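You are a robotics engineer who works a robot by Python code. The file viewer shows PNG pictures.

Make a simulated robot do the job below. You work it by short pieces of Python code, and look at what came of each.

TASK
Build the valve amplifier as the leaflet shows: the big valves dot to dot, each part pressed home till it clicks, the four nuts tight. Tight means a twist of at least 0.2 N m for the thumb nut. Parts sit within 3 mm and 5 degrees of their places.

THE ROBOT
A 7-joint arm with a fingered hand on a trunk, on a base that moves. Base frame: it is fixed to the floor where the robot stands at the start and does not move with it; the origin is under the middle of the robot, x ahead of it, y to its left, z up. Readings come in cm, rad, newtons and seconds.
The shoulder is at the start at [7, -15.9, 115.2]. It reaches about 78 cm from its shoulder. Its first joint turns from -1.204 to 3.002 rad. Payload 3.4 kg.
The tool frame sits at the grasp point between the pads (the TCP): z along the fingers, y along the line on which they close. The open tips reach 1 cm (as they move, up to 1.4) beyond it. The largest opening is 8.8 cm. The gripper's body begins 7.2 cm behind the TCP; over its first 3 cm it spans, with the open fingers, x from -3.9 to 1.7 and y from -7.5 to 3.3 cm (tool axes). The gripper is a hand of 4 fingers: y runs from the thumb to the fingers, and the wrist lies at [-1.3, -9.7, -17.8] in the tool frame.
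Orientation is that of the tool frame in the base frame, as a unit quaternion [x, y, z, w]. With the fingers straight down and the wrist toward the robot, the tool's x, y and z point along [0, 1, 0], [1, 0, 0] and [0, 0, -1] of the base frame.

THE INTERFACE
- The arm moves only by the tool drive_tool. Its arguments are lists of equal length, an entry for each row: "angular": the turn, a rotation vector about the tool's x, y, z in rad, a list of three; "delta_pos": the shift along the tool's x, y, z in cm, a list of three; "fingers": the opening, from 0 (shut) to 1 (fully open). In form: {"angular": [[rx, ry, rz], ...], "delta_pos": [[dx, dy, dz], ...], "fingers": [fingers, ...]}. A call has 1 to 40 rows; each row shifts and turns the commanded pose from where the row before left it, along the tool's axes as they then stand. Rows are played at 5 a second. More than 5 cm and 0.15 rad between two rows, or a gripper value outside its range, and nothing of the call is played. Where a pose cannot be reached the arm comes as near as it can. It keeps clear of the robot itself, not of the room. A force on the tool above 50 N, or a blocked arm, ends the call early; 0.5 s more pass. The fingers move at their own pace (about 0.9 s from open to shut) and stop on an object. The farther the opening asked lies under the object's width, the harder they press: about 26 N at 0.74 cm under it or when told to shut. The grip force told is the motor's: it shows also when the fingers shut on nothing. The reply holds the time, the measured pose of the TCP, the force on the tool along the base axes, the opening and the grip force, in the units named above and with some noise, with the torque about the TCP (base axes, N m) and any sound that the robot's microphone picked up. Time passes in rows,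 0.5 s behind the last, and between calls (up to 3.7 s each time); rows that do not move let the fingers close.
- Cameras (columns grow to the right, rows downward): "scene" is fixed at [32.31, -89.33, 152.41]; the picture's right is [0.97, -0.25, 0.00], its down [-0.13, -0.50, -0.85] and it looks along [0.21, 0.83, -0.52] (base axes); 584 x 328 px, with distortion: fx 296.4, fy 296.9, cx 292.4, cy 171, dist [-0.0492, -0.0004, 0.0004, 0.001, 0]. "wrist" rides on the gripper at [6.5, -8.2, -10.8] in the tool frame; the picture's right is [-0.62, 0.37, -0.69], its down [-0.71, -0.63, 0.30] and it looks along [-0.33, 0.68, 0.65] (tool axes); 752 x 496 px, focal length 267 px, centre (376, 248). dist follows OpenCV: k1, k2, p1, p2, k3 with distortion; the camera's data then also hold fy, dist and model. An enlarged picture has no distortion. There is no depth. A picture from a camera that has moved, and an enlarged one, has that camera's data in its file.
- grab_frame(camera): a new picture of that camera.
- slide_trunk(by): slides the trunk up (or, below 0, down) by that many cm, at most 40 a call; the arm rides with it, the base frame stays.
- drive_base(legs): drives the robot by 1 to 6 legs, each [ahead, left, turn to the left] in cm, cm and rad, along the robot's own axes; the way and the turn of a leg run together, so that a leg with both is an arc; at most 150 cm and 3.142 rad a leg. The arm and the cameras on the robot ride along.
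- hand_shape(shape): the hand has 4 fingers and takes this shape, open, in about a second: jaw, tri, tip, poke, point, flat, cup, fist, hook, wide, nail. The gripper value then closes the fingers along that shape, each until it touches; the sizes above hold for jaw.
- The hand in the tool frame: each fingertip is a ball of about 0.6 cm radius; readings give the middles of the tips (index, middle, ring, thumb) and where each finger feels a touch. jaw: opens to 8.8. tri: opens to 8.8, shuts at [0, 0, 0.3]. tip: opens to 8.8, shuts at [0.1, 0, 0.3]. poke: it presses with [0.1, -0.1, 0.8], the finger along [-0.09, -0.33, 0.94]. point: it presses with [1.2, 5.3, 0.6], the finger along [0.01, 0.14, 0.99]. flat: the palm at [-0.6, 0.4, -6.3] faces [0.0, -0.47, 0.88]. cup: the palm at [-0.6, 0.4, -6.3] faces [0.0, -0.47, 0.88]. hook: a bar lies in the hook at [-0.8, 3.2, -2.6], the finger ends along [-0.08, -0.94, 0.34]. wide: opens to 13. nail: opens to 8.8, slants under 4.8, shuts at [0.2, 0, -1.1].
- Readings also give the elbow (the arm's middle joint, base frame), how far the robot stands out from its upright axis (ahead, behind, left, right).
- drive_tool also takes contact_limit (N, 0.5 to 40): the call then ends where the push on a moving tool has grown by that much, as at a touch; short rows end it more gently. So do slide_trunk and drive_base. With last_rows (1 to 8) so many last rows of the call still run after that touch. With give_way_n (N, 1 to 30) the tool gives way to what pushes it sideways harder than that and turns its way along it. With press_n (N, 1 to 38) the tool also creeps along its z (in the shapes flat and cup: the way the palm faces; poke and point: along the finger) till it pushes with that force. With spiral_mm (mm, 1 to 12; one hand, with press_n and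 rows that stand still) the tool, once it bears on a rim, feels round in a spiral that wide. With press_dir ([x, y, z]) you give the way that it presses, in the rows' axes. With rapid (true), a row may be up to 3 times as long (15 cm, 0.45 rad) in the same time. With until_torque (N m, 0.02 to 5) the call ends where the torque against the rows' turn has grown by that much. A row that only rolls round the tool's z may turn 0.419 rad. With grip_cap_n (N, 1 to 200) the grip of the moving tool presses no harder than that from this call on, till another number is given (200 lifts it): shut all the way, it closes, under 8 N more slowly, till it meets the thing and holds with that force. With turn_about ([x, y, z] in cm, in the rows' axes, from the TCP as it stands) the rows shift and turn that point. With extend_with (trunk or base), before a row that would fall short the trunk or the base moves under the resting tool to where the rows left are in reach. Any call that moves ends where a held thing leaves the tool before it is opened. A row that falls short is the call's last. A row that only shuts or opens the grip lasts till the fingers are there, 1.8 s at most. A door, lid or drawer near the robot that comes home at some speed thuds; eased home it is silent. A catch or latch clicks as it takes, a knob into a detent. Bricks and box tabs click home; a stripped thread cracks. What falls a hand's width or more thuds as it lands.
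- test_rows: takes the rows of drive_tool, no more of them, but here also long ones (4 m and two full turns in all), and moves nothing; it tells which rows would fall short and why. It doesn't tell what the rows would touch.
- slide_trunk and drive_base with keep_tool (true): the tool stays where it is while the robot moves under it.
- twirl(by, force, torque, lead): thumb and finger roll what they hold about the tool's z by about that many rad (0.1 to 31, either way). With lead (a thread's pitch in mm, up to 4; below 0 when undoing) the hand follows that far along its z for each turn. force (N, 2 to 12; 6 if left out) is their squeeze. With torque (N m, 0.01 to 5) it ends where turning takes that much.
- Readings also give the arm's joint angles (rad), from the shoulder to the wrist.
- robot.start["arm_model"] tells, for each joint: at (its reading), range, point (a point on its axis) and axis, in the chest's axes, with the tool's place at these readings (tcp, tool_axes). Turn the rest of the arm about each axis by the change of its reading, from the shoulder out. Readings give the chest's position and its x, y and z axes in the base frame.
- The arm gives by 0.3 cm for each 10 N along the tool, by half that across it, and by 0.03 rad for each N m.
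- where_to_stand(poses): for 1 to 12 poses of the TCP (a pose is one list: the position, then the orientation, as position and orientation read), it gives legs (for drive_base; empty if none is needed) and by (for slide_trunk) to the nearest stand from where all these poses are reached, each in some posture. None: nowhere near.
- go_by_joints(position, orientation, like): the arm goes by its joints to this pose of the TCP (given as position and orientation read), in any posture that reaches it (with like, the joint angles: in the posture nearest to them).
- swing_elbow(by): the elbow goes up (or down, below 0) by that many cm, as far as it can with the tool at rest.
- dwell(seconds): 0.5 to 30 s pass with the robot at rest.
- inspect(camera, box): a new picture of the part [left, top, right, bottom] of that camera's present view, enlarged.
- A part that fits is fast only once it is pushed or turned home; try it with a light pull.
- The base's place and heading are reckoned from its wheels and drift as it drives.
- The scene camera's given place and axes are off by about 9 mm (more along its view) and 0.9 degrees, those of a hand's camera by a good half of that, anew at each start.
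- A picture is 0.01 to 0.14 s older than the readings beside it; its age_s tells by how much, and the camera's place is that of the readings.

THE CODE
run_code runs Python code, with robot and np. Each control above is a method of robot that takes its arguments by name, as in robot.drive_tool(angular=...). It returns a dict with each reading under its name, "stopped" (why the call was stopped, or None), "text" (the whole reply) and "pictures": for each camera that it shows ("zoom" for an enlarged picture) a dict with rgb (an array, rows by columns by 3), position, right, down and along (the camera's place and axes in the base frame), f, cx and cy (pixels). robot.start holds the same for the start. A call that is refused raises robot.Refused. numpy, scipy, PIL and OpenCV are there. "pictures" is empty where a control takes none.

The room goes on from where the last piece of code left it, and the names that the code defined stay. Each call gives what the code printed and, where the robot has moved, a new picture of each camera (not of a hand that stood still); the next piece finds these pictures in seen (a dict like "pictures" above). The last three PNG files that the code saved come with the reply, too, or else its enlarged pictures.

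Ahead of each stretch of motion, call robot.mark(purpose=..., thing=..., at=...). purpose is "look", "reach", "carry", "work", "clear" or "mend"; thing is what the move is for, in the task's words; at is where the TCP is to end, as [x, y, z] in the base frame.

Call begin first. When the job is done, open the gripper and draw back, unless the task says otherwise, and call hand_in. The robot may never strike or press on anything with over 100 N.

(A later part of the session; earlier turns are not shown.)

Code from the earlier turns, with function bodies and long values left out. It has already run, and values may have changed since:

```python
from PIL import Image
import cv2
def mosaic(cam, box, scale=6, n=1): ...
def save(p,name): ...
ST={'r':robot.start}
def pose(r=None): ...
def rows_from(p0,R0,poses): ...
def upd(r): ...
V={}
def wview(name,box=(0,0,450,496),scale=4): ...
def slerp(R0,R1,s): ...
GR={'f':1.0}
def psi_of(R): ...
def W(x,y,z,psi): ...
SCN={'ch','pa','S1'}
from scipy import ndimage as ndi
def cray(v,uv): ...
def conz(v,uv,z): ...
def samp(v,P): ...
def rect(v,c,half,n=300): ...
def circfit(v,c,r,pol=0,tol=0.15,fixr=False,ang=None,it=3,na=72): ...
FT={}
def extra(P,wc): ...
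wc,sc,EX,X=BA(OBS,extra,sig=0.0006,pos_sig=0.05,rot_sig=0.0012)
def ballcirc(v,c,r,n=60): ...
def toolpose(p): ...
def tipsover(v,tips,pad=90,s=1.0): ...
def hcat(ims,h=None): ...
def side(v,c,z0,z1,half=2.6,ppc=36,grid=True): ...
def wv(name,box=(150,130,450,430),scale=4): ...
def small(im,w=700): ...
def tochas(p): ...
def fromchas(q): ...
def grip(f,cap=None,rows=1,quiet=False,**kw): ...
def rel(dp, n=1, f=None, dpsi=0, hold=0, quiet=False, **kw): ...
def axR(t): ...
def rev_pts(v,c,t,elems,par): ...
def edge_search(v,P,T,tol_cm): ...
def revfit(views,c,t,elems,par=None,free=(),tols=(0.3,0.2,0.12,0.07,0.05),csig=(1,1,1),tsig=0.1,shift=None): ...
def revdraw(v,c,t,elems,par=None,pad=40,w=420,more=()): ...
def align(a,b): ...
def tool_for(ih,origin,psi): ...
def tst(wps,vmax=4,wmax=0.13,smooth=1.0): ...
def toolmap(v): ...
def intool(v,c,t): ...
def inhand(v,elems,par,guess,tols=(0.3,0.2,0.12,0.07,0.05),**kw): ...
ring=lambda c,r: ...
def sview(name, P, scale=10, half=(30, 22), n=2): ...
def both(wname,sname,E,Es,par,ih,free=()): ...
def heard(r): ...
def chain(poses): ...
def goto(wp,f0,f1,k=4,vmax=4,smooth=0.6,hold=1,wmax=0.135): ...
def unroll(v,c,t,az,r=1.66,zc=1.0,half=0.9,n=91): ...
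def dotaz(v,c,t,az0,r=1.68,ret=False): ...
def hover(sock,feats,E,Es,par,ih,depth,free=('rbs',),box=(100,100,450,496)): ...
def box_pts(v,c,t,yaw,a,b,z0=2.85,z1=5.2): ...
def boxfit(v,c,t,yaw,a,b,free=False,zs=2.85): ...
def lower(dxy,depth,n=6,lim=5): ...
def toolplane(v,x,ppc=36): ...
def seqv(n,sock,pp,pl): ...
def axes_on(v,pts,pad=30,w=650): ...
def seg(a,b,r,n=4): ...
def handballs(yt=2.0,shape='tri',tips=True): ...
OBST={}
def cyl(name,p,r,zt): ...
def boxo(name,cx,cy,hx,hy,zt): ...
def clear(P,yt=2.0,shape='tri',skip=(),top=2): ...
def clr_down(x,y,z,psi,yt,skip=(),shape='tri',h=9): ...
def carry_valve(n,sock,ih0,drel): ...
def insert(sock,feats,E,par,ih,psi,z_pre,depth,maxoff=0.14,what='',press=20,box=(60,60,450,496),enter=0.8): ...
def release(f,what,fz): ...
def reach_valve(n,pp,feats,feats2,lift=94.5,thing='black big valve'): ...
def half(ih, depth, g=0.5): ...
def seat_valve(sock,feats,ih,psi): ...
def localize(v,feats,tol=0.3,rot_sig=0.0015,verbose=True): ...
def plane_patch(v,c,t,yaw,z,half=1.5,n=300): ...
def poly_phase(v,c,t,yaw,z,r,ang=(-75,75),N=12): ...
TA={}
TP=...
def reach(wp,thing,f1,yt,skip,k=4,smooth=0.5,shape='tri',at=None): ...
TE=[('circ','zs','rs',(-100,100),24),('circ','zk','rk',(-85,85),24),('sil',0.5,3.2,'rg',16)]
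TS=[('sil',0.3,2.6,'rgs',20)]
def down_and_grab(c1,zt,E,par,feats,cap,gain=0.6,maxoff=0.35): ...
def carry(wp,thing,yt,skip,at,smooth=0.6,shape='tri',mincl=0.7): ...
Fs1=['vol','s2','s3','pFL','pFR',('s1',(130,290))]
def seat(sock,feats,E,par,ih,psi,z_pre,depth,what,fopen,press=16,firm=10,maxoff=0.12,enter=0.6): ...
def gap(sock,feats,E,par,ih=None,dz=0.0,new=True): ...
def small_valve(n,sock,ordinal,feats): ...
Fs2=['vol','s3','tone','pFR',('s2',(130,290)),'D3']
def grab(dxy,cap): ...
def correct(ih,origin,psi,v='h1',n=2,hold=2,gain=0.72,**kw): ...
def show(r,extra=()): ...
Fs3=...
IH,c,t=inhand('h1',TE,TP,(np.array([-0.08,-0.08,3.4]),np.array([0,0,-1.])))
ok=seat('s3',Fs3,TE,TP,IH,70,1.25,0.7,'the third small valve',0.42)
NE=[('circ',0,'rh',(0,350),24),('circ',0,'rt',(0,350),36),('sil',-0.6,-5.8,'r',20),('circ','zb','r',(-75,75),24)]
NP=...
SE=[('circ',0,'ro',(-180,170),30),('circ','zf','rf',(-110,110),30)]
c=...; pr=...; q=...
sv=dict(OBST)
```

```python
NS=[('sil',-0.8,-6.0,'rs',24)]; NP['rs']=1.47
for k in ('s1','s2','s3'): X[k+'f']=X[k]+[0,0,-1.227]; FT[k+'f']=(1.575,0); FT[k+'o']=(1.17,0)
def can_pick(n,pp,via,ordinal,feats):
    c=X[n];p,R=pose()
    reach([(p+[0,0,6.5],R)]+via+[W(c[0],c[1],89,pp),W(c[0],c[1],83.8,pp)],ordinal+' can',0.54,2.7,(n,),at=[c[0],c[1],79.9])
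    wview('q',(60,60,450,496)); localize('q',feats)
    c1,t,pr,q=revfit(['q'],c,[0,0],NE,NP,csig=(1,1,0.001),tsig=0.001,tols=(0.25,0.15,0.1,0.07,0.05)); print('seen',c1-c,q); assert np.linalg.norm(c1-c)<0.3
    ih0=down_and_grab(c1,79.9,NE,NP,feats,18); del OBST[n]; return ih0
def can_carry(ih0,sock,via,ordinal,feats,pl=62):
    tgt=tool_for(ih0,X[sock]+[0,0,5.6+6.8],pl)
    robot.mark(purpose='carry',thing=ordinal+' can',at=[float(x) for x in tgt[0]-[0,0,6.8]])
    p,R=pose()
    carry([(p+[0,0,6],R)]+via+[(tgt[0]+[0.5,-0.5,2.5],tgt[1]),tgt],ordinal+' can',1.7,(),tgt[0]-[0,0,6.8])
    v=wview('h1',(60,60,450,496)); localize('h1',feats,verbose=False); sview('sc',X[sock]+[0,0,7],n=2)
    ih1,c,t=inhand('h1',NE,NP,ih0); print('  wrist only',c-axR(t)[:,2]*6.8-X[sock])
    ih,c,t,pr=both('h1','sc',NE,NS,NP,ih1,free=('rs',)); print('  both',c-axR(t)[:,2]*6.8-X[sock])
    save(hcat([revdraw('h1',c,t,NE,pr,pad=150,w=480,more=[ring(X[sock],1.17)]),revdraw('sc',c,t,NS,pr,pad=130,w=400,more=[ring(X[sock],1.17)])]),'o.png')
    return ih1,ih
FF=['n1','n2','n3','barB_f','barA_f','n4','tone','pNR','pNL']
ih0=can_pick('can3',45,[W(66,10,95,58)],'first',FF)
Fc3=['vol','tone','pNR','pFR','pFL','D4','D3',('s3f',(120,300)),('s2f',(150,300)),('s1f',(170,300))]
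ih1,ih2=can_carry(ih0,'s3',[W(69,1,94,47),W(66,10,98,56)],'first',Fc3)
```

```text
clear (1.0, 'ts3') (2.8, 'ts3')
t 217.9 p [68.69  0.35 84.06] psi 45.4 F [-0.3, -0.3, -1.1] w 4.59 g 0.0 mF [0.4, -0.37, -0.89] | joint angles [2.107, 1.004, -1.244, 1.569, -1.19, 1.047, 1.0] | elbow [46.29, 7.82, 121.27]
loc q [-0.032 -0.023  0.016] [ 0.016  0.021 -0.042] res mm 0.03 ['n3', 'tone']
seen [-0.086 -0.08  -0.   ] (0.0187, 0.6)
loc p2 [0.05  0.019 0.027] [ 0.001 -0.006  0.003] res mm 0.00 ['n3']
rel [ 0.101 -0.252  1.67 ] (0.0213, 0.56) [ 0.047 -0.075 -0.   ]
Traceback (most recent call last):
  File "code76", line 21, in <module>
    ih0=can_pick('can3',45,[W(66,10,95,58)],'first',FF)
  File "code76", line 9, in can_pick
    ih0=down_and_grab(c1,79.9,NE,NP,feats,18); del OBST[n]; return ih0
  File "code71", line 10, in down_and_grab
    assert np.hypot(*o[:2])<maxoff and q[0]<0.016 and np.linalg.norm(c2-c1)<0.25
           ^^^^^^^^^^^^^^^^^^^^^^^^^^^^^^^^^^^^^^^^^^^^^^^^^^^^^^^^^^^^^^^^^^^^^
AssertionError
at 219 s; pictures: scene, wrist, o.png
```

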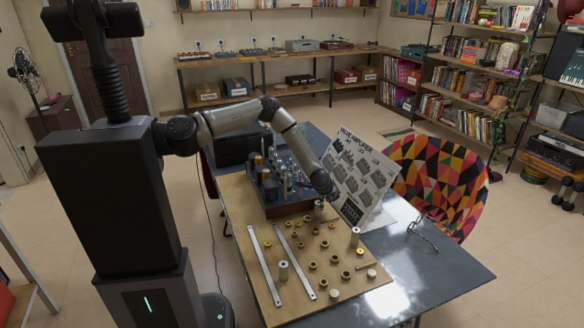

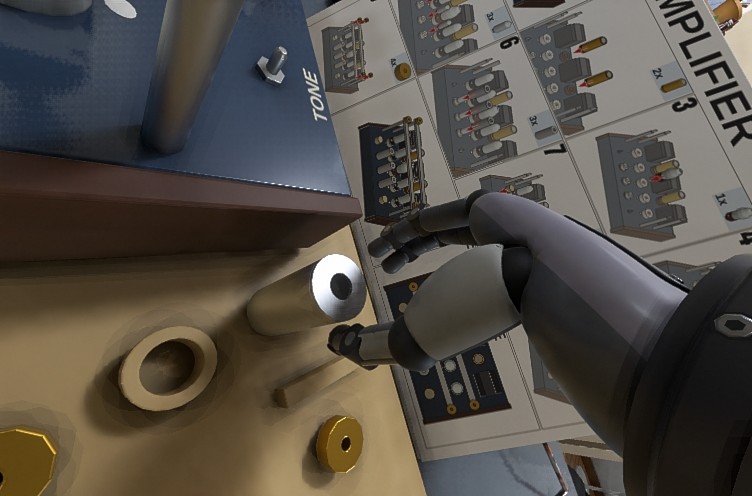

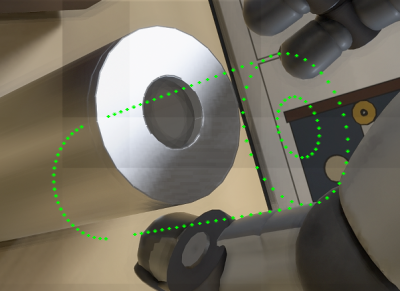

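```python
show(ST['r']); sview('sc',X['can3']+[0,0,-2],n=2)
c0=X['can3']
save(hcat([revdraw('q',c0,[0,0],NE,NP,pad=200,w=450),revdraw('p2',c0,[0,0],NE,NP,pad=200,w=450),revdraw('sc',c0,[0,0],NE,NP,pad=120,w=450)]),'o.png')
```

```text
t 219.2 p [68.44  0.52 79.73] psi 45.4 F [0.6, 0.8, 0.5] w 4.59 g 0.1 mF [0.32, 0.02, -0.18]
at 219 s; pictures: o.png
```

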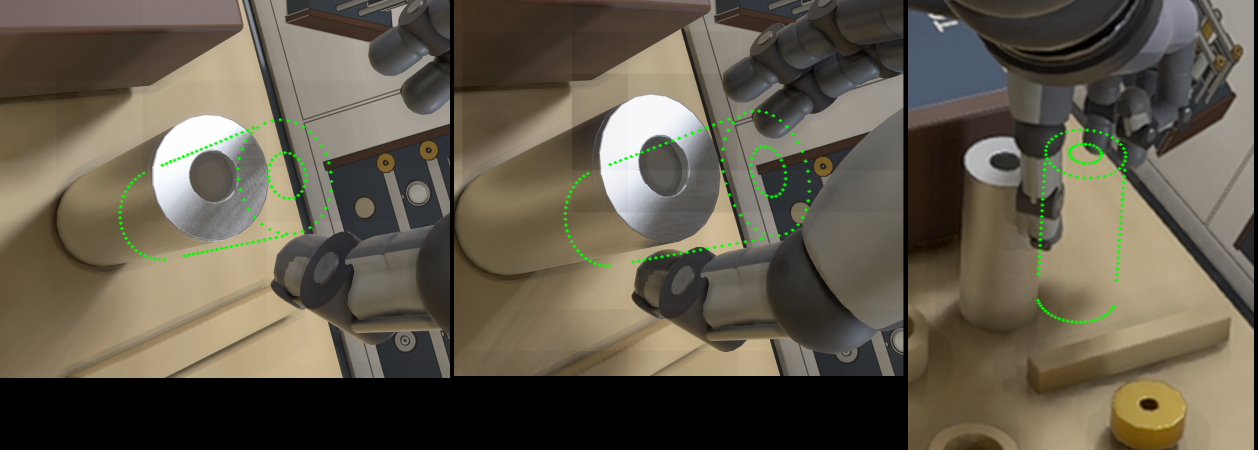

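```python
import os,glob
fs=sorted(glob.glob('**/*scene*.png',recursive=True),key=os.path.getmtime); print(len(fs),fs[-6:])
ims=[np.array(Image.open(f))[190:325,240:395,:3] for f in fs[-4:]]
save(hcat([cv2.resize(i,None,fx=2.4,fy=2.4,interpolation=cv2.INTER_CUBIC) for i in ims]),'o.png')
for v_,uv in (('q',None),('p2',None)):
    cc,rr,e=circfit(v_,[65.7,0.7,81.394],1.47,0,tol=0.6,it=6); print(v_,cc,rr,e)
```

```text
52 ['pics/860_scene.png', 'pics/2161_scene.png', 'pics/1531_scene.png', 'pics/458_scene.png', 'pics/555_scene.png', 'pics/636_scene.png']
q [65.584  0.405 81.394] 1.3467639663280888 0.020599060127245994
p2 [65.506  0.711 81.394] 1.4717014437299063 0.005774570191602768
at 219 s; pictures: o.png
```

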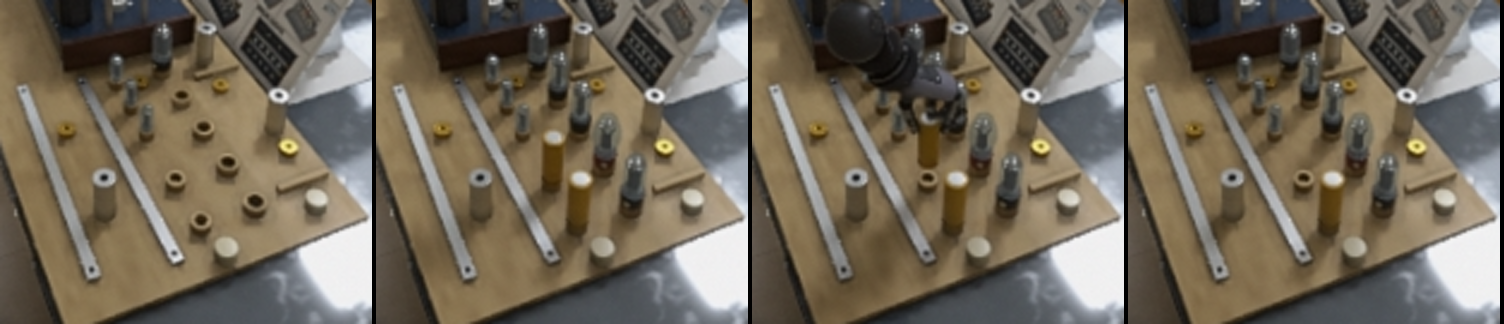

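```python
fs=sorted(glob.glob('pics/*_scene.png'),key=lambda f:int(os.path.basename(f).split('_')[0])); print(fs[-5:])
ims=[np.array(Image.open(f))[170:325,240:395,:3] for f in fs[-4:]]
save(hcat([cv2.resize(i,None,fx=2.4,fy=2.4,interpolation=cv2.INTER_CUBIC) for i in ims]),'o.png')
V['S2']=mosaic('scene',[235,192,395,325],scale=8); SCN.add('S2')
for n_ in ('can1','can2','n1','n2','n3','n4','barA_n','barA_f','barB_n','barB_f'): 
    cc,rr,e=circfit('S2',X[n_],*FT[n_],tol=0.2); print(n_,(cc-X[n_])[:2],round(rr,2),round(e,3))
```

```text
['pics/1894_scene.png', 'pics/1985_scene.png', 'pics/2161_scene.png', 'pics/2218_scene.png', 'pics/2274_scene.png']
can1 [ 0.001 -0.   ] 0.58 0.005
can2 [-0.023 -0.01 ] 0.59 0.009
n1 [-0.006  0.014] 0.33 0.007
n2 [ 0.006 -0.024] 0.32 0.009
n3 [-0.014 -0.009] 0.32 0.009
n4 [-0.015 -0.005] 0.36 0.015
barA_n [-0.004 -0.003] 0.38 0.008
barA_f [-0.024  0.013] 0.38 0.012
barB_n [-0.008 -0.003] 0.39 0.006
barB_f [0.003 0.001] 0.37 0.013
at 219 s; pictures: o.png
```

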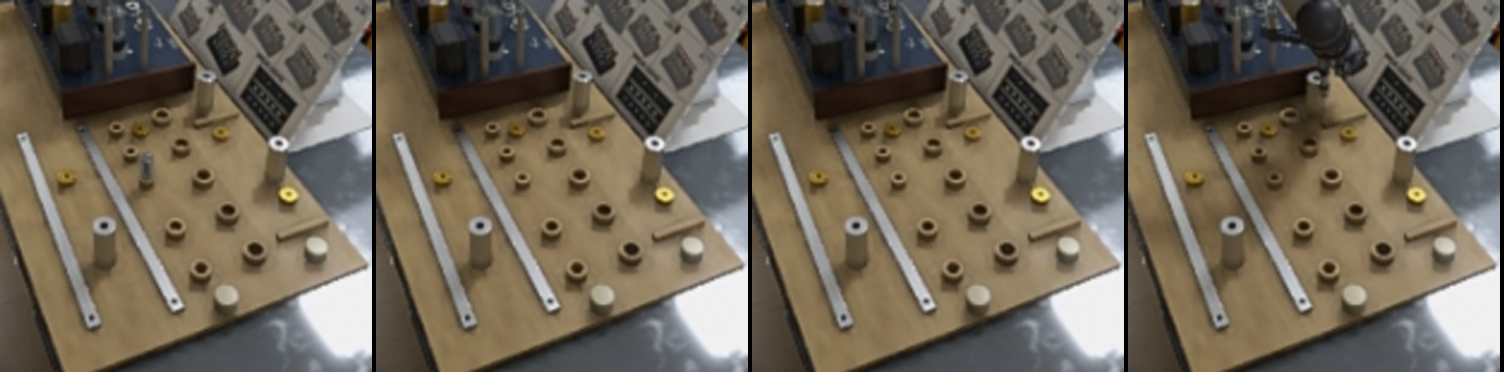

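```python
c1,t,pr,q=revfit(['p2','sc'],np.array([65.506,0.711,81.394]),[0,0],{'p2':NE,'sc':NE[:2]},NP,csig=(1,1,0.05),tsig=0.02,tols=(0.2,0.1,0.07,0.05)); print(c1,np.degrees(t),q)
X['can3']=np.array([c1[0],c1[1],81.394]); cyl('can3',X['can3'],1.5,81.4)
print([(ps,)+clr_down(*c1[:2],79.9,ps,2.8,('can3',)) for ps in range(30,70,5)])
p,R=toolmap('p2'); lt=R.T@(c1-p); print(lt)
robot.mark(purpose='mend',thing='first can, which has shifted',at=[float(c1[0]),float(c1[1]),79.9])
dy,dx=float(lt[1]),float(lt[0])
rows=[[0,dy*0.45,0],[dx*0.1,dy*0.4,0],[dx*0.45,dy*0.15,0],[dx*0.4,0,0],[0,0,0],[0,0,0]]
r=upd(robot.drive_tool(angular=[[0,0,0]]*6,delta_pos=rows,fingers=[0.54]*6)); show(r)
v=wview('p2',(100,100,450,496)); localize('p2',FF,verbose=False); p,R=toolmap('p2')
c2,t,pr,q=revfit(['p2'],X['can3'],[0,0],NE,NP,csig=(1,1,0.001),tsig=0.001); o=c2-p; print('rel',o,q,c2-X['can3'])
save(revdraw('p2',c2,t,NE,NP,pad=120,w=400),'o.png')
```

```text
[65.473  0.702 81.415] [-0.022  0.143] (0.0107, 0.82)
[(30, 0.4, 'pNLb'), (35, 1.3, 'deck'), (40, 1.1, 'deck'), (45, 0.9, 'deck'), (50, 0.7, 'deck'), (55, 0.5, 'deck'), (60, 0.3, 'deck'), (65, 0.2, 'deck')]
[ 2.184 -1.951 -1.686]
t 220.5 p [65.55  0.69 79.5 ] psi 45.4 F [0.3, -0.1, -0.2] w 4.59 g 0.1 mF [-0.57, -0.3, -0.28]
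loc p2 [-0.004  0.005 -0.078] [-0.    -0.006 -0.095] res mm 0.08 ['n2', 'n3']
rel [-0.067 -0.01   1.84 ] (0.0068, 0.94) [ 0.038 -0.009  0.   ]
at 221 s; pictures: scene, wrist, o.png
```

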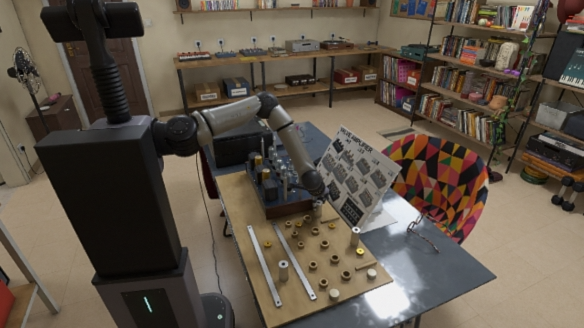

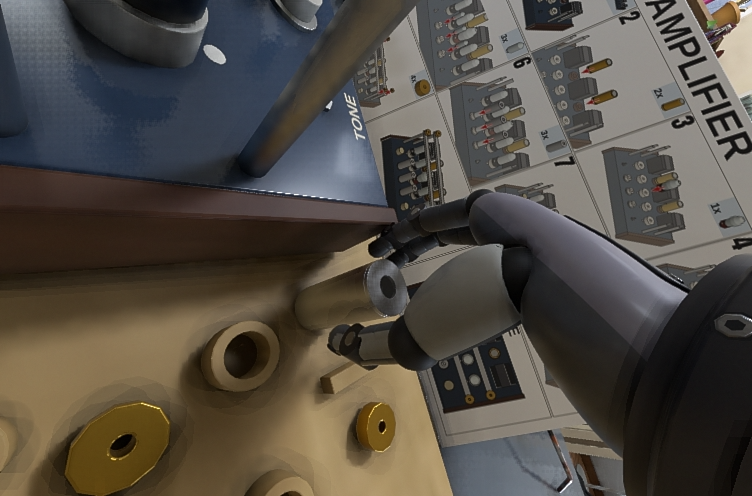

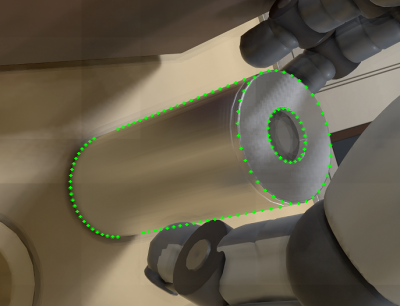

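```python
grab([o[0]*0.8,o[1]*0.8],18); del OBST['can3']
ih0=(np.array([-0.05,-0.05,(R.T@o)[2]]),np.array([0,0,-1.]))
Fc3=['vol','tone','pNR','pFR','pFL','D4','D3',('s3f',(120,300)),('s2f',(150,300)),('s1f',(170,300))]
ih1,ih2=can_carry(ih0,'s3',[W(66.5,0.5,93,47),W(66,10,98,56)],'first',Fc3)
```

```text
t 222.9 p [65.55  0.69 79.49] psi 45.4 F [0.0, 0.1, 0.2] w 2.04 g 12.2 mF [-0.17, -0.08, 0.09] | fingertips [[0.8, 1.39, 0.19], [-0.79, 1.49, 0.3], [-2.1, -0.58, -5.31], [0.0, -1.9, 0.22]]
clear (1.7, 'deck')
t 225.6 p [62.2  18.06 92.79] psi 61.8 F [-0.4, -0.1, 0.1] w 2.01 g 12.9 mF [0.22, 0.45, -0.48] | joint angles [2.087, 0.417, -1.229, 1.819, -1.234, 1.107, 1.138] | elbow [36.01, 19.15, 126.78]
[[0.8, 1.39, 0.19], [-0.8, 1.51, 0.38], [-2.24, -0.29, -5.62], [0.0, -1.9, 0.22]]
loc h1 [ 0.073 -0.014  0.023] [ 0.04  -0.011 -0.062] res mm 0.05 ['vol', 'tone', 'D4', 'D3', 's3f', 's2f', 's1f']
inhand [-0.174  0.05  -1.931] tilt deg [-2.447  1.096] (0.0055, 0.92) world tilt [2.409 0.019]
  wrist only [-0.005 -0.001  5.612]
inhand [-0.139 -0.011 -1.989] tilt deg [-2.344  0.784] (0.0085, 0.84) world tilt [ 2.17  -0.207] {'rs': 1.454}
  both [-0.036 -0.011  5.669]
at 226 s; pictures: scene, wrist, o.png
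```

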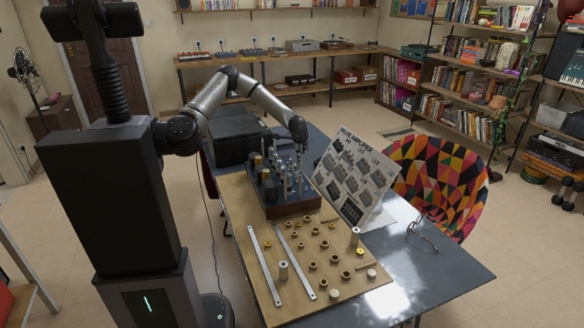

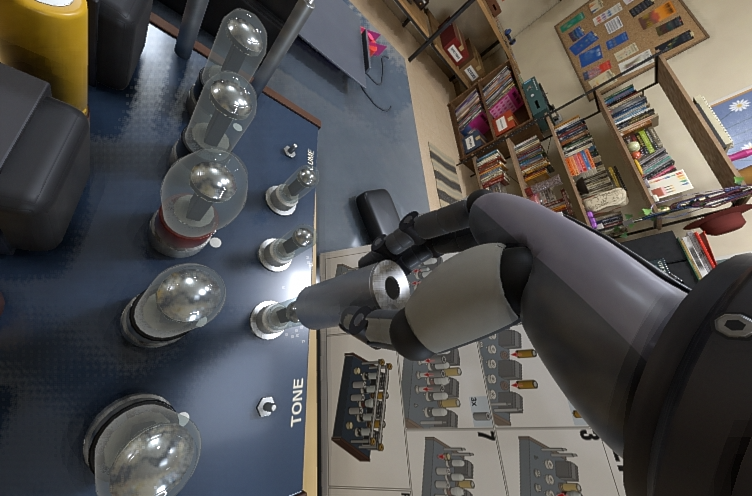

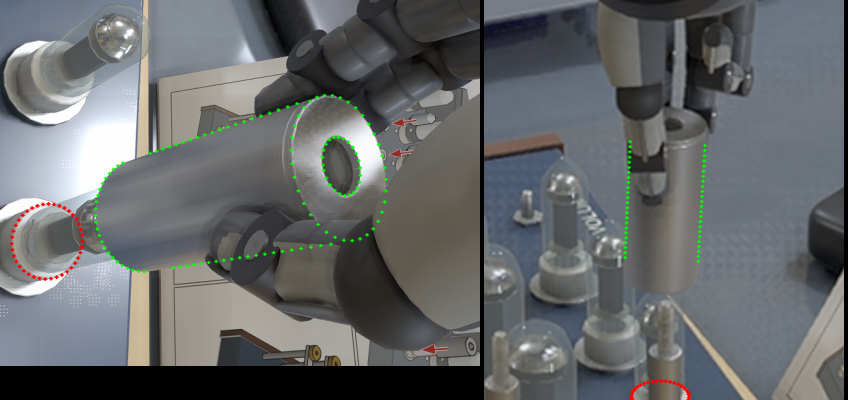

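```python
def avg(a,b): 
    v=a[1]+b[1]; return ((a[0]+b[0])/2,v/np.linalg.norm(v))
def can_measure(sock,feats,ih):
    v=wview('h1',(100,100,450,496)); localize('h1',feats,verbose=False)
    ih,c,t=inhand('h1',NE,NP,ih); off=c-axR(t)[:,2]*6.8-X[sock]; print('  mouth',off); 
    save(revdraw('h1',c,t,NE,NP,pad=150,w=420,more=[ring(X[sock],1.17)]),'o.png'); return ih,off,t
def can_down(sock,feats,ih,ordinal,psi=62):
    correct(ih,X[sock]+[0,0,4.7+6.8],psi,gain=0.85)
    ih,off,t=can_measure(sock,feats,ih)
    if np.hypot(*off[:2])>0.25 or np.degrees(np.linalg.norm(t))>2.0: print('not aligned'); return ih,False
    robot.mark(purpose='work',thing='press the %s can home'%ordinal,at=[float(x) for x in pose()[0]-[0,0,off[2]+1.23]])
    dn=lower(-0.8*off[:2],off[2]-0.45,n=8,lim=4)
    if ST['r']['stopped']: return ih,False
    ih,off,t=can_measure(sock,feats,ih)
    if np.hypot(*off[:2])>0.25: return ih,False
    need=off[2]+1.227; dn=lower(-0.8*off[:2],need+0.25,n=6,lim=5); print('down',dn,'of',need)
    if heard(ST['r']): return ih,True
    if need-dn<0.7:
        r=grip(0,rows=9,press_n=16); return ih,bool(heard(r))
    return ih,False
IH,ok=can_down('s3',Fc3,avg(ih1,ih2),'first'); print(ok)
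IH,off,t=can_measure('s3',Fc3,IH)
```

```text
t 226.5 p [62.27 17.9  91.96] psi 62.1 F [0.8, -0.3, 0.1] w 2.01 g 12.4 mF [0.13, 0.31, -0.16]
loc h1 [ 0.085 -0.123  0.02 ] [ 0.007 -0.014 -0.027] res mm 0.12 ['vol', 'tone', 'D4', 'D3', 's3f', 's2f', 's1f']
inhand [-0.185  0.064 -1.919] tilt deg [-2.562  1.193] (0.0053, 0.91) world tilt [0.346 0.013]
  mouth [0.052 0.056 4.77 ]
t 228.7 p [61.94 17.99 87.72] psi 62.1 F [0.2, 0.6, 0.6] w 2.02 g 12.4
loc h1 [-0.001 -0.096 -0.018] [ 0.029  0.013 -0.018] res mm 0.10 ['vol', 'tone', 'D4', 'D3', 's3f', 's2f', 's1f']
inhand [-0.159  0.033 -1.936] tilt deg [-2.459  0.926] (0.0057, 0.9) world tilt [ 0.191 -0.135]
  mouth [-0.088  0.086  0.454]
t 230.5 p [62.25 18.   86.01] psi 62.1 F [-1.1, 1.2, 1.4] w 2.01 g 17.9 HEARD snap
down 1.7099999999999937 of 1.680994604051772
True
loc h1 [ 0.07  -0.067 -0.027] [ 0.11   0.005 -0.045] res mm 0.20 ['vol', 'tone', 's3f', 's2f', 's1f']
inhand [-0.08  -0.044 -2.06 ] tilt deg [-2.641  1.78 ] (0.0073, 0.8) world tilt [0.635 0.487]
  mouth [-0.136 -0.105 -1.141]
at 231 s; pictures: scene, wrist, o.png
```

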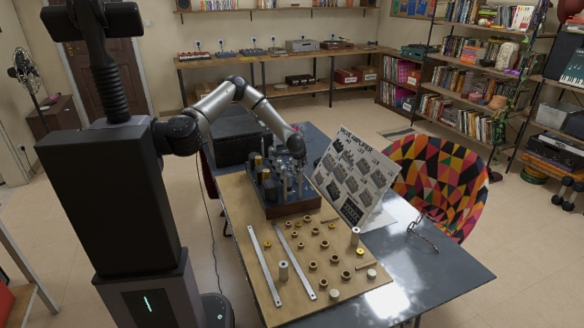

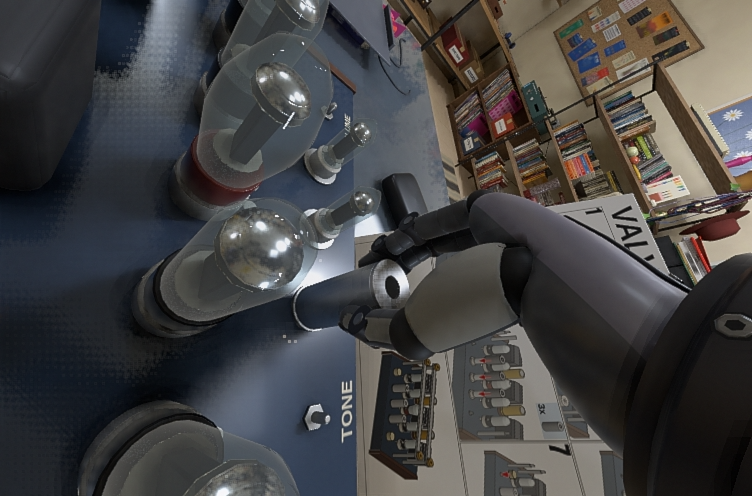

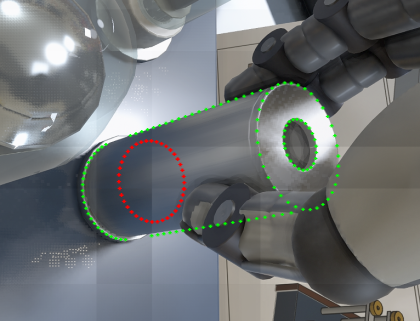

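```python
def find_circle(v,c,r,span=5,step=0.25):
    # coarse search for a horizontal circle of radius r at the height of c
    n=int(span/0.05)*2+1; im=rect(v,c,span,n).astype(np.float32); g=np.sqrt(im+6).mean(2); g=ndi.gaussian_filter(g,1.0)
    gy,gx=np.gradient(g); sc=np.zeros_like(g); ppc=(n-1)/(2*span)
    for a in np.linspace(0,2*np.pi,48,endpoint=False):
        dy,dx=np.sin(a),np.cos(a); rad=np.abs(gy*dy+gx*dx)-0.7*np.abs(gy*dx-gx*dy); sc+=ndi.shift(np.clip(rad,0,0.25),(-dy*r*ppc,-dx*r*ppc),order=1)
    i,j=np.unravel_index(sc.argmax(),sc.shape); return np.array([c[0]+span-i/ppc,c[1]+span-j/ppc,c[2]])
def can_pick(n,pp,via,ordinal,feats):
    c=X[n];p,R=pose()
    reach([(p+[0,0,6.5],R)]+via+[W(c[0],c[1],89,pp),W(c[0],c[1],83.8,pp)],ordinal+' can',0.54,2.7,(n,),at=[c[0],c[1],79.9])
    wview('q',(60,60,450,496)); localize('q',feats)
    c1,t,pr,q=revfit(['q'],c,[0,0],NE,NP,csig=(1,1,0.001),tsig=0.001,tols=(0.25,0.15,0.1,0.07,0.05)); print('seen',c1-c,q)
    if q[1]<0.75: save(revdraw('q',c1,t,NE,NP,pad=250,w=500),'o.png'); raise RuntimeError('can not where expected')
    ih0=down_and_grab(c1,79.8,NE,NP,feats,18); del OBST[n]; return ih0
def can_finish(sock,ordinal):
    grip(0,rows=3,press_n=9); release(0.5,ordinal+' can',ST['r']['contact_force'][2]); cyl('c'+sock,X[sock],1.5,87.95)
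can_finish('s3','first'); can_measure('s3',Fc3,IH)
ih0=can_pick('can2',15,[W(66,8,97,48),W(71,-8,94,28)],'second',FF)
Fc2=['vol','tone','pFR','pFL','D4','D3','D2',('s2f',(120,300)),('s1f',(150,300))]
ih1,ih2=can_carry(ih0,'s2',[W(71,-10,92,24),W(67,5,98.5,45),W(64,17,97.5,58)],'second',Fc2)
```

```text
t 231.3 p [62.19 17.82 85.87] psi 62.3 F [-1.1, 0.4, 8.5] w 1.89 g 18.2 mF [-1.31, 1.63, 4.92] | fingertips [[0.69, 1.41, 0.37], [-0.62, 1.51, 0.31], [-2.24, -0.29, -5.62], [0.04, -1.85, 0.2]]
t 232.8 p [62.34 17.83 85.91] psi 62.1 F [0.2, 0.1, 1.1] w 4.35 g 0.1
loc h1 [ 0.029 -0.062 -0.079] [ 0.039 -0.017 -0.09 ] res mm 0.24 ['tone', 'D4', 'D3', 's3f', 's2f', 's1f']
inhand [ 0.066 -0.032 -2.031] tilt deg [-3.14   1.695] (0.0129, 0.86) world tilt [1.079 0.271]
  mouth [-0.142 -0.043 -1.201]
clear (0.6, 'cs3') (2.9, 'cs3')
t 236.2 p [ 73.52 -17.62  83.95] psi 15.0 F [0.1, 0.1, -0.4] w 4.68 g 0.0 mF [0.4, -0.19, -0.29] | joint angles [2.211, 1.368, -1.531, 1.25, -1.157, 0.942, 1.403] | elbow [48.5, -1.5, 117.21]
loc q [ 0.167 -0.046  0.102] [-0.01  -0.021  0.005] res mm 0.01 ['n4']
seen [ 0.011 -0.007  0.   ] (0.0056, 0.97)
loc p2 [-0.014 -0.028 -0.016] [-0.003  0.002 -0.   ] res mm 0.00 ['n3']
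rel [0.063 0.019 1.837] (0.0059, 0.9) [-0.015  0.027 -0.   ]
t 240.4 p [ 73.66 -17.4   79.73] psi 15.0 F [-0.2, 0.5, -0.1] w 1.79 g 17.8 mF [-0.03, 0.21, -0.05] | fingertips [[0.78, 1.39, 0.32], [-0.74, 1.48, 0.45], [-2.09, -0.47, -5.5], [0.09, -1.88, 0.34]]
clear (4.5, 'r')
t 245.0 p [61.47 23.86 92.82] psi 61.8 F [-0.1, 0.2, 0.2] w 1.78 g 18.0 mF [0.01, 0.17, -0.13] | joint angles [2.051, 0.316, -1.161, 1.751, -1.23, 1.026, 1.288] | elbow [33.56, 20.92, 126.01]
[[0.78, 1.39, 0.32], [-0.74, 1.48, 0.45], [-2.15, -0.46, -5.45], [0.1, -1.72, 0.2]]
loc h1 [ 0.193  0.015 -0.137] [-0.006 -0.022 -0.023] res mm 0.10 ['vol', 'D4', 'D3', 'D2', 's2f', 's1f']
inhand [-0.107  0.077 -1.866] tilt deg [-1.736  1.025] (0.0049, 0.89) world tilt [2.136 0.235]
  wrist only [-0.141  0.224  5.554]
inhand [-0.074  0.023 -1.917] tilt deg [-1.606  0.755] (0.0066, 0.87) world tilt [1.894 0.059] {'rs': 1.456}
  both [-0.166  0.214  5.604]
at 245 s; pictures: scene, wrist, o.png
```

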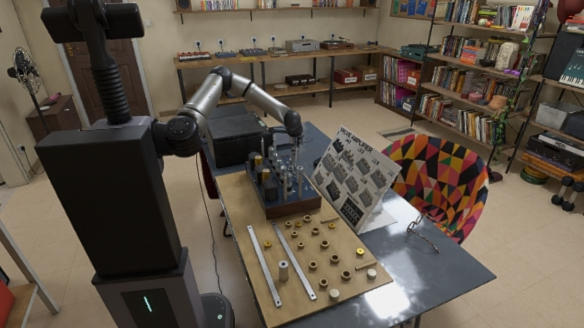

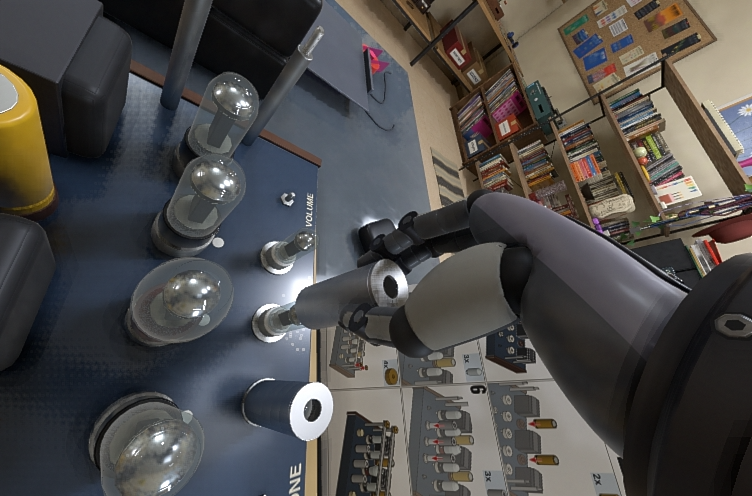

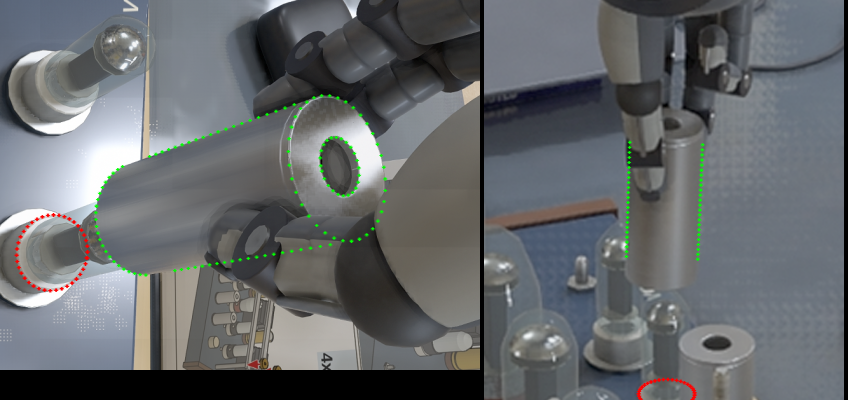

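```python
IH,ok=can_down('s2',Fc2,avg(ih1,ih2),'second'); print(ok)
if ok:
    can_finish('s2','second'); can_measure('s2',Fc2,IH)
    ih0=can_pick('can1',25,[W(63,12,99,55),W(57,-6,98,42)],'third',FF)
    Fc1=['vol','pFR','pFL','D3','D2','D1',('s1f',(120,300))]
    ih1,ih2=can_carry(ih0,'s1',[W(51,-18,93,32),W(59,-1,101.5,46),W(62,12,101,56),W(62,23,97.5,60)],'third',Fc1)
```

```text
t 245.9 p [61.39 23.54 92.  ] psi 62.4 F [-0.1, 0.0, -0.5] w 1.78 g 17.6 mF [0.05, 0.05, 0.0]
loc h1 [-0.01  -0.022  0.004] [-0.007  0.002 -0.063] res mm 0.08 ['vol', 'D4', 'D3', 'D2', 's2f', 's1f']
inhand [-0.127  0.109 -1.835] tilt deg [-1.831  1.193] (0.0059, 0.89) world tilt [0.174 0.27 ]
  mouth [-0.083 -0.005  4.652]
t 248.0 p [61.56 23.54 87.69] psi 62.4 F [-0.5, 0.5, -0.2] w 1.81 g 17.8
loc h1 [ 0.022 -0.053  0.162] [-0.051 -0.01  -0.198] res mm 0.29 ['vol', 'D4', 'D3', 'D2', 's2f', 's1f']
inhand [-0.178  0.09  -1.85 ] tilt deg [-0.867  0.839] (0.0059, 0.81) world tilt [-0.846  0.448]
  mouth [ 0.086 -0.189  0.495]
t 249.6 p [61.45 23.72 85.98] psi 62.4 F [-0.7, 0.2, 3.9] w 1.80 g 17.3 HEARD snap
down 1.7099999999999937 of 1.7224155694349823
True
t 250.4 p [61.45 23.73 85.94] psi 62.2 F [-1.0, -1.6, 7.4] w 1.80 g 18.2 mF [-0.08, -0.16, 6.78] | fingertips [[0.68, 1.45, 0.28], [-0.74, 1.49, 0.31], [-2.15, -0.46, -5.45], [0.06, -1.84, 0.2]]
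t 251.9 p [61.46 23.66 86.  ] psi 62.2 F [0.1, -0.2, -0.3] w 4.30 g 0.0
loc h1 [ 0.121 -0.105 -0.015] [-0.041  0.007 -0.056] res mm 0.77 ['vol', 'D4', 'D3', 'D2', 's2f', 's1f']
inhand [-0.159  0.071 -2.049] tilt deg [-2.224  1.887] (0.0105, 0.81) world tilt [0.919 0.739]
  mouth [-0.152 -0.126 -1.136]
clear (0.6, 'cs2') (2.9, 'cs2')
t 256.8 p [ 45.58 -26.35  83.87] psi 25.1 F [-0.9, -0.1, -0.2] w 4.68 g 0.0 mF [0.18, -0.14, -0.02] | joint angles [2.496, 1.6, -2.063, 1.95, -1.021, 1.724, 0.567] | elbow [48.22, -6.94, 113.25]
loc q [-0.075 -0.208  0.004] [ 0.02  -0.002  0.071] res mm 0.17 ['n1', 'n2', 'n3']
seen [ 0.038 -0.047  0.   ] (0.0111, 0.86)
loc p2 [0. 0. 0.] [0. 0. 0.] res mm -1.00 []
rel [-0.07   0.032  1.62 ] (0.0155, 0.68) [0.008 0.108 0.   ]
t 260.2 p [ 45.69 -26.45  79.62] psi 25.1 F [-0.2, -0.6, 0.4] w 1.89 g 12.0 mF [0.13, -0.3, 0.0] | fingertips [[0.82, 1.47, 0.45], [-0.71, 1.42, 0.34], [-2.07, -0.56, -5.21], [-0.03, -1.92, 0.18]]
clear (4.7, 'ts1')
t 265.6 p [60.75 29.38 92.91] psi 61.9 F [0.3, 0.2, -0.1] w 1.82 g 18.2 mF [0.03, 0.05, -0.35] | joint angles [1.967, 0.22, -1.136, 1.656, -1.21, 0.986, 1.454] | elbow [31.21, 23.02, 124.57]
[[0.63, 1.53, 0.4], [-0.79, 1.4, 0.28], [-2.13, -0.38, -5.58], [-0.12, -1.83, 0.17]]
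loc h1 [0.024 0.071 0.053] [ 0.008 -0.1   -0.022] res mm 0.17 ['vol', 'pFR', 'D3', 'D2', 'D1', 's1f']
inhand [ 0.208  0.075 -1.802] tilt deg [2.28  1.564] (0.0045, 0.91) world tilt [-1.431  2.724]
  wrist only [-0.113 -0.067  5.662]
inhand [ 0.239  0.018 -1.857] tilt deg [2.374 1.262] (0.0088, 0.89) world tilt [-1.656  2.503] {'rs': 1.472}
  both [-0.141 -0.077  5.716]
at 266 s; pictures: scene, wrist, o.png
```

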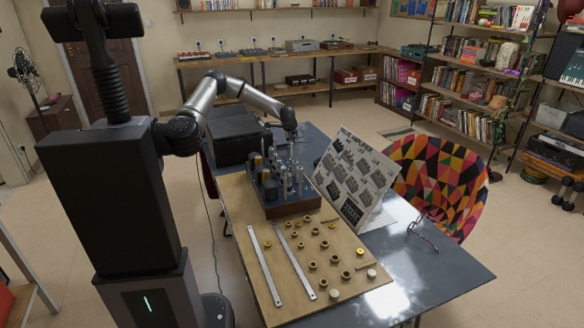

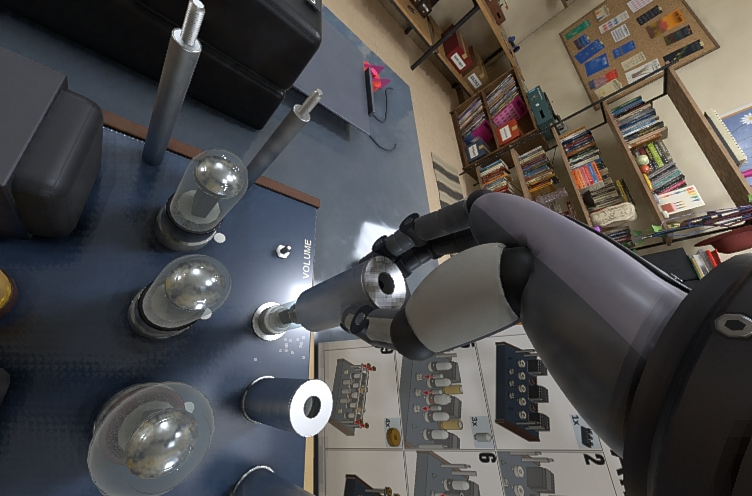

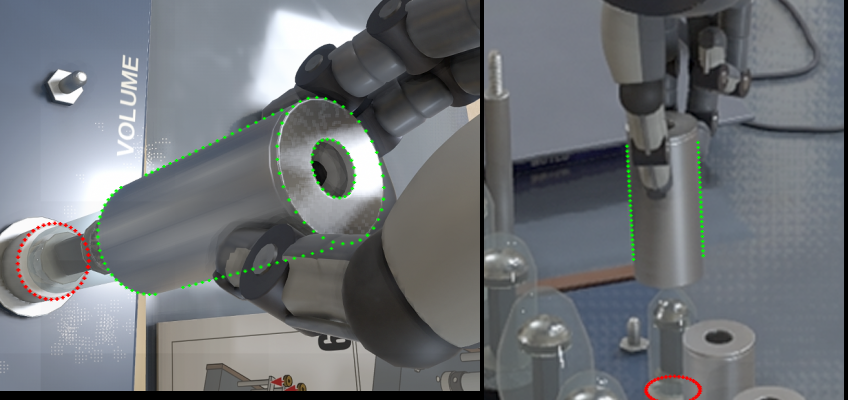

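```python
IH,ok=can_down('s1',Fc1,avg(ih1,ih2),'third'); print(ok)
if ok:
    can_finish('s1','third'); can_measure('s1',Fc1,IH)
    for s_ in ('vol','tone'): print(s_,[(ps,)+clr_down(*X[s_][:2],82.4,ps,2.5,('deck',),h=14) for ps in range(-180,180,12)])
```

```text
t 266.7 p [61.13 29.35 91.94] psi 62.0 F [0.1, 1.3, 0.0] w 1.82 g 18.0 mF [0.02, -0.12, -0.19]
loc h1 [ 0.002 -0.057 -0.024] [-0.005 -0.018  0.033] res mm 0.19 ['vol', 'D3', 'D2', 'D1', 's1f']
inhand [ 0.204  0.075 -1.801] tilt deg [2.254 1.558] (0.0058, 0.91) world tilt [0.202 0.381]
  mouth [0.093 0.009 4.573]
t 268.8 p [60.98 29.23 87.81] psi 62.0 F [-0.5, -0.2, 0.5] w 1.87 g 18.2
loc h1 [ 0.136 -0.168  0.088] [-0.026 -0.015 -0.015] res mm 0.11 ['vol', 'D3', 'D2', 'D1', 's1f']
inhand [ 0.187  0.066 -1.806] tilt deg [2.009 1.475] (0.0049, 0.87) world tilt [0.36  0.077]
  mouth [ 0.038 -0.073  0.511]
t 270.2 p [61.02 29.37 87.17] psi 62.0 F [-0.2, -0.1, -0.5] w 1.87 g 18.1 STOP stopped in row 5: the force on the tool changed by as much as was aske
down 0.6400000000000006 of 1.7377235445914854
False
at 270 s; pictures: scene, wrist, o.png
```

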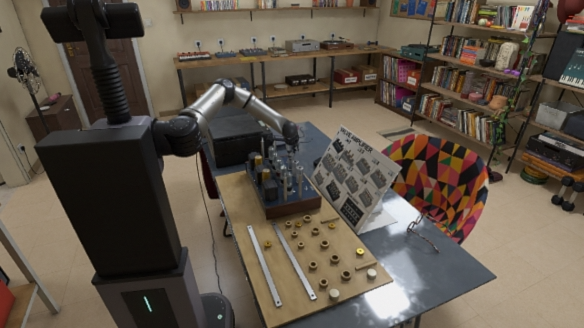

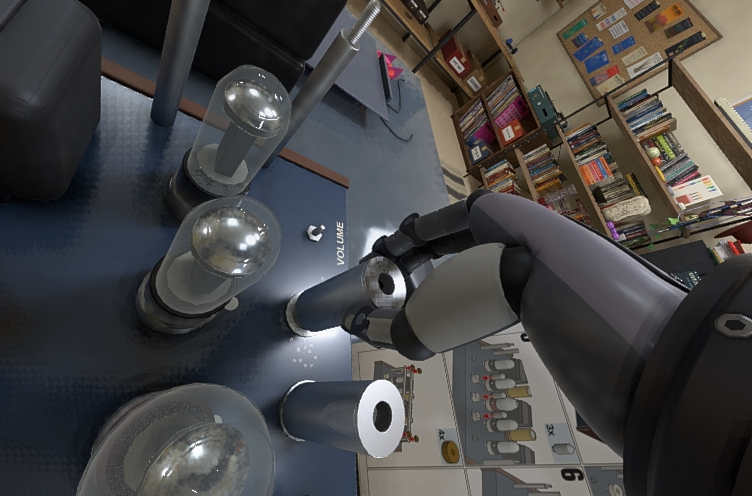

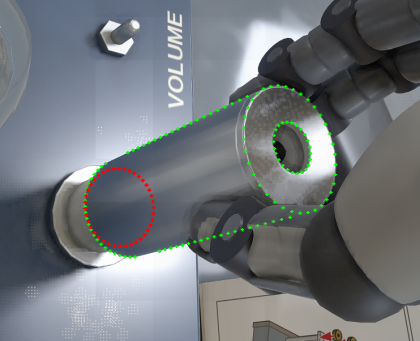

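```python
ih,off,t=can_measure('s1',Fc1,IH); sview('sc',X['s1']+[0,0,3],n=3)
ih_,c,t,pr=both('h1','sc',NE,[('sil',-2.8,-6.5,'rs',24)],NP,ih,free=('rs',)); print('  both',c-axR(t)[:,2]*6.8-X['s1'])
save(hcat([revdraw('h1',c,t,NE,pr,pad=80,w=480,more=[ring(X['s1f'],1.575)]),revdraw('sc',c,t,NS,pr,pad=60,w=480,more=[ring(X['s1f'],1.575)])]),'o.png')
```

```text
loc h1 [0.024 0.085 0.008] [ 0.014 -0.017  0.048] res mm 0.16 ['vol', 'D3', 'D2', 's1f']
inhand [ 0.185  0.06  -1.809] tilt deg [1.988 1.577] (0.005, 0.86) world tilt [0.438 0.266]
  mouth [-0.035  0.068 -0.217]
inhand [ 0.189  0.057 -1.81 ] tilt deg [2.045 1.553] (0.0065, 0.75) world tilt [0.377 0.271] {'rs': 1.506}
  both [-0.033  0.067 -0.215]
at 270 s; pictures: o.png
```

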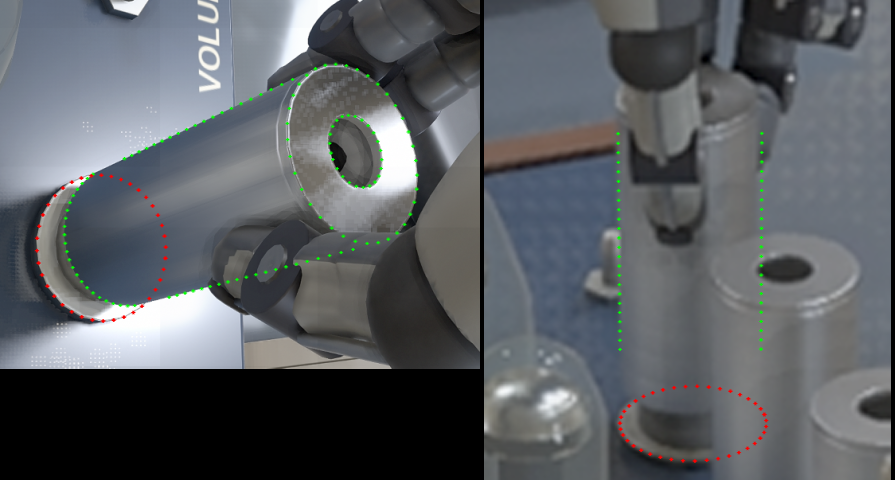

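```python
z0=pose()[0][2]
r=rel([-0.07,-0.13,0.05],n=1,hold=1)
r=grip(0,rows=8,press_n=7); print('down',z0-pose()[0][2])
ih,off,t=can_measure('s1',Fc1,ih)
```

```text
t 270.8 p [61.03 29.27 87.14] psi 61.8 F [0.5, -0.3, -0.8] w 1.85 g 18.1
t 272.6 p [60.98 29.38 86.05] psi 61.8 F [2.8, 2.7, 6.4] w 1.86 g 17.7 mF [1.53, 1.18, 2.17] HEARD snap | fingertips [[0.63, 1.53, 0.4], [-0.79, 1.4, 0.28], [-2.13, -0.38, -5.58], [-0.12, -1.83, 0.17]]
down 1.1200000000000045
loc h1 [ 0.038 -0.068 -0.147] [ 0.029 -0.01  -0.12 ] res mm 1.22 ['vol', 'D2', 'D1', 's1f']
inhand [ 0.204  0.04  -1.908] tilt deg [2.254 2.07 ] (0.0093, 0.75) world tilt [0.245 0.488]
  mouth [-0.07  -0.063 -1.274]
at 273 s; pictures: scene, wrist, o.png
```

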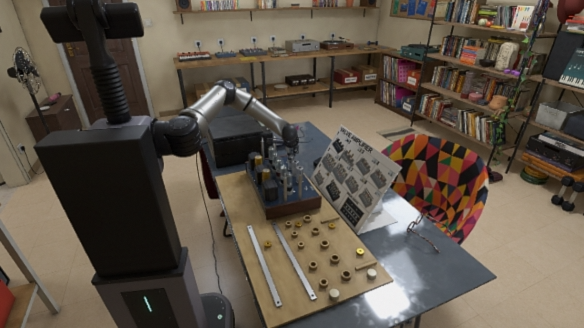

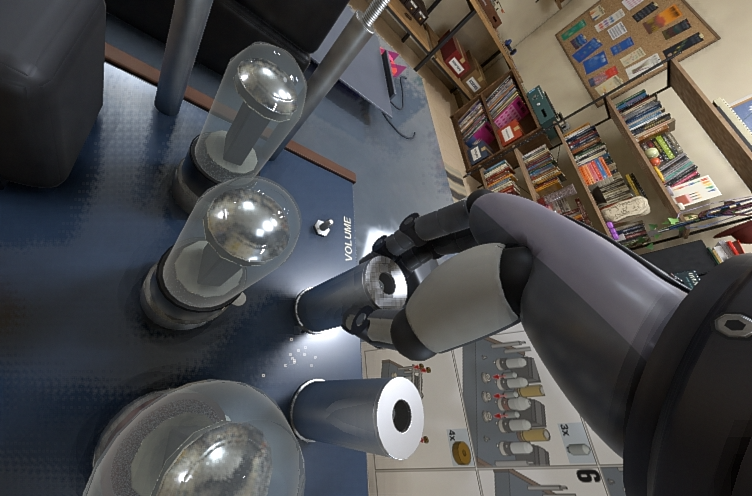

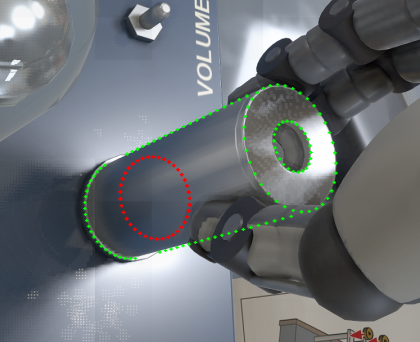

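```python
release(0.5,'third can',ST['r']['contact_force'][2]); cyl('cs1',X['s1'],1.5,87.95)
for s_ in ('vol','tone'): print(s_,[(ps,)+clr_down(*X[s_][:2],82.4,ps,2.45,('deck',),h=14) for ps in range(-180,180,12)])
V['S2']=mosaic('scene',[235,192,395,325],scale=9,n=2)
ims=[side(v_,X['knob1'],73,79,half=2.2,ppc=70) for v_ in ('S2','w0')]+[side(v_,X['vol'],80,84,half=1.5,ppc=105) for v_ in ('c','h1')]
save(hcat(ims),'o.png')
```

```text
t 274.1 p [60.96 29.26 86.14] psi 61.8 F [-0.9, -0.1, 0.5] w 4.35 g 0.0
vol [(-180, 1.5, 'pFRb'), (-168, 1.5, 'vS1'), (-156, 1.5, 'vS1'), (-144, 1.7, 'vS1'), (-132, 1.5, 'cs1'), (-120, 0.7, 'cs1'), (-108, 0.2, 'cs1'), (-96, 0.1, 'cs1'), (-84, -0.4, 'pFR'), (-72, -0.4, 'pFR'), (-60, 0.1, 'pFR'), (-48, -0.2, 'pFR'), (-36, -0.7, 'pFR'), (-24, -0.5, 'pFR'), (-12, 0.7, 'pFR'), (0, 0.9, 'vS1'), (12, -1.1, 'pFL'), (24, -1.1, 'pFL'), (36, 1.1, 'vS2'), (48, 1.3, 'vS2'), (60, 1.3, 'cs1'), (72, 0.7, 'cs1'), (84, 0.3, 'cs1'), (96, 0.2, 'cs1'), (108, 0.5, 'cs1'), (120, 1.1, 'cs1'), (132, 1.3, 'pFRb'), (144, 1.4, 'pFRb'), (156, 1.3, 'pFRb'), (168, 1.5, 'vS1')]
tone [(-180, 1.5, 'vS5'), (-168, 1.5, 'vS5'), (-156, 1.5, 'vS5'), (-144, 1.3, 'pNRb'), (-132, 1.3, 'pNRb'), (-120, 1.3, 'pNRb'), (-108, 1.1, 'cs3'), (-96, 0.5, 'cs3'), (-84, 0.2, 'cs3'), (-72, 0.3, 'cs3'), (-60, 0.7, 'cs3'), (-48, 1.0, 'vS4'), (-36, 1.1, 'vS4'), (-24, 1.1, 'vS5'), (-12, 0.9, 'vS5'), (0, 0.7, 'pNR'), (12, -0.4, 'pNR'), (24, -0.3, 'pNR'), (36, 0.0, 'pNR'), (48, -0.2, 'pNR'), (60, -0.8, 'pNL'), (72, -1.4, 'pNL'), (84, 0.0, 'cs3'), (96, 0.1, 'cs3'), (108, 0.0, 'cs3'), (120, 0.1, 'cs3'), (132, 0.6, 'cs3'), (144, 0.5, 'cs3'), (156, 0.6, 'cs3'), (168, 1.1, 'cs3')]
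at 274 s; pictures: scene, wrist, o.png
```

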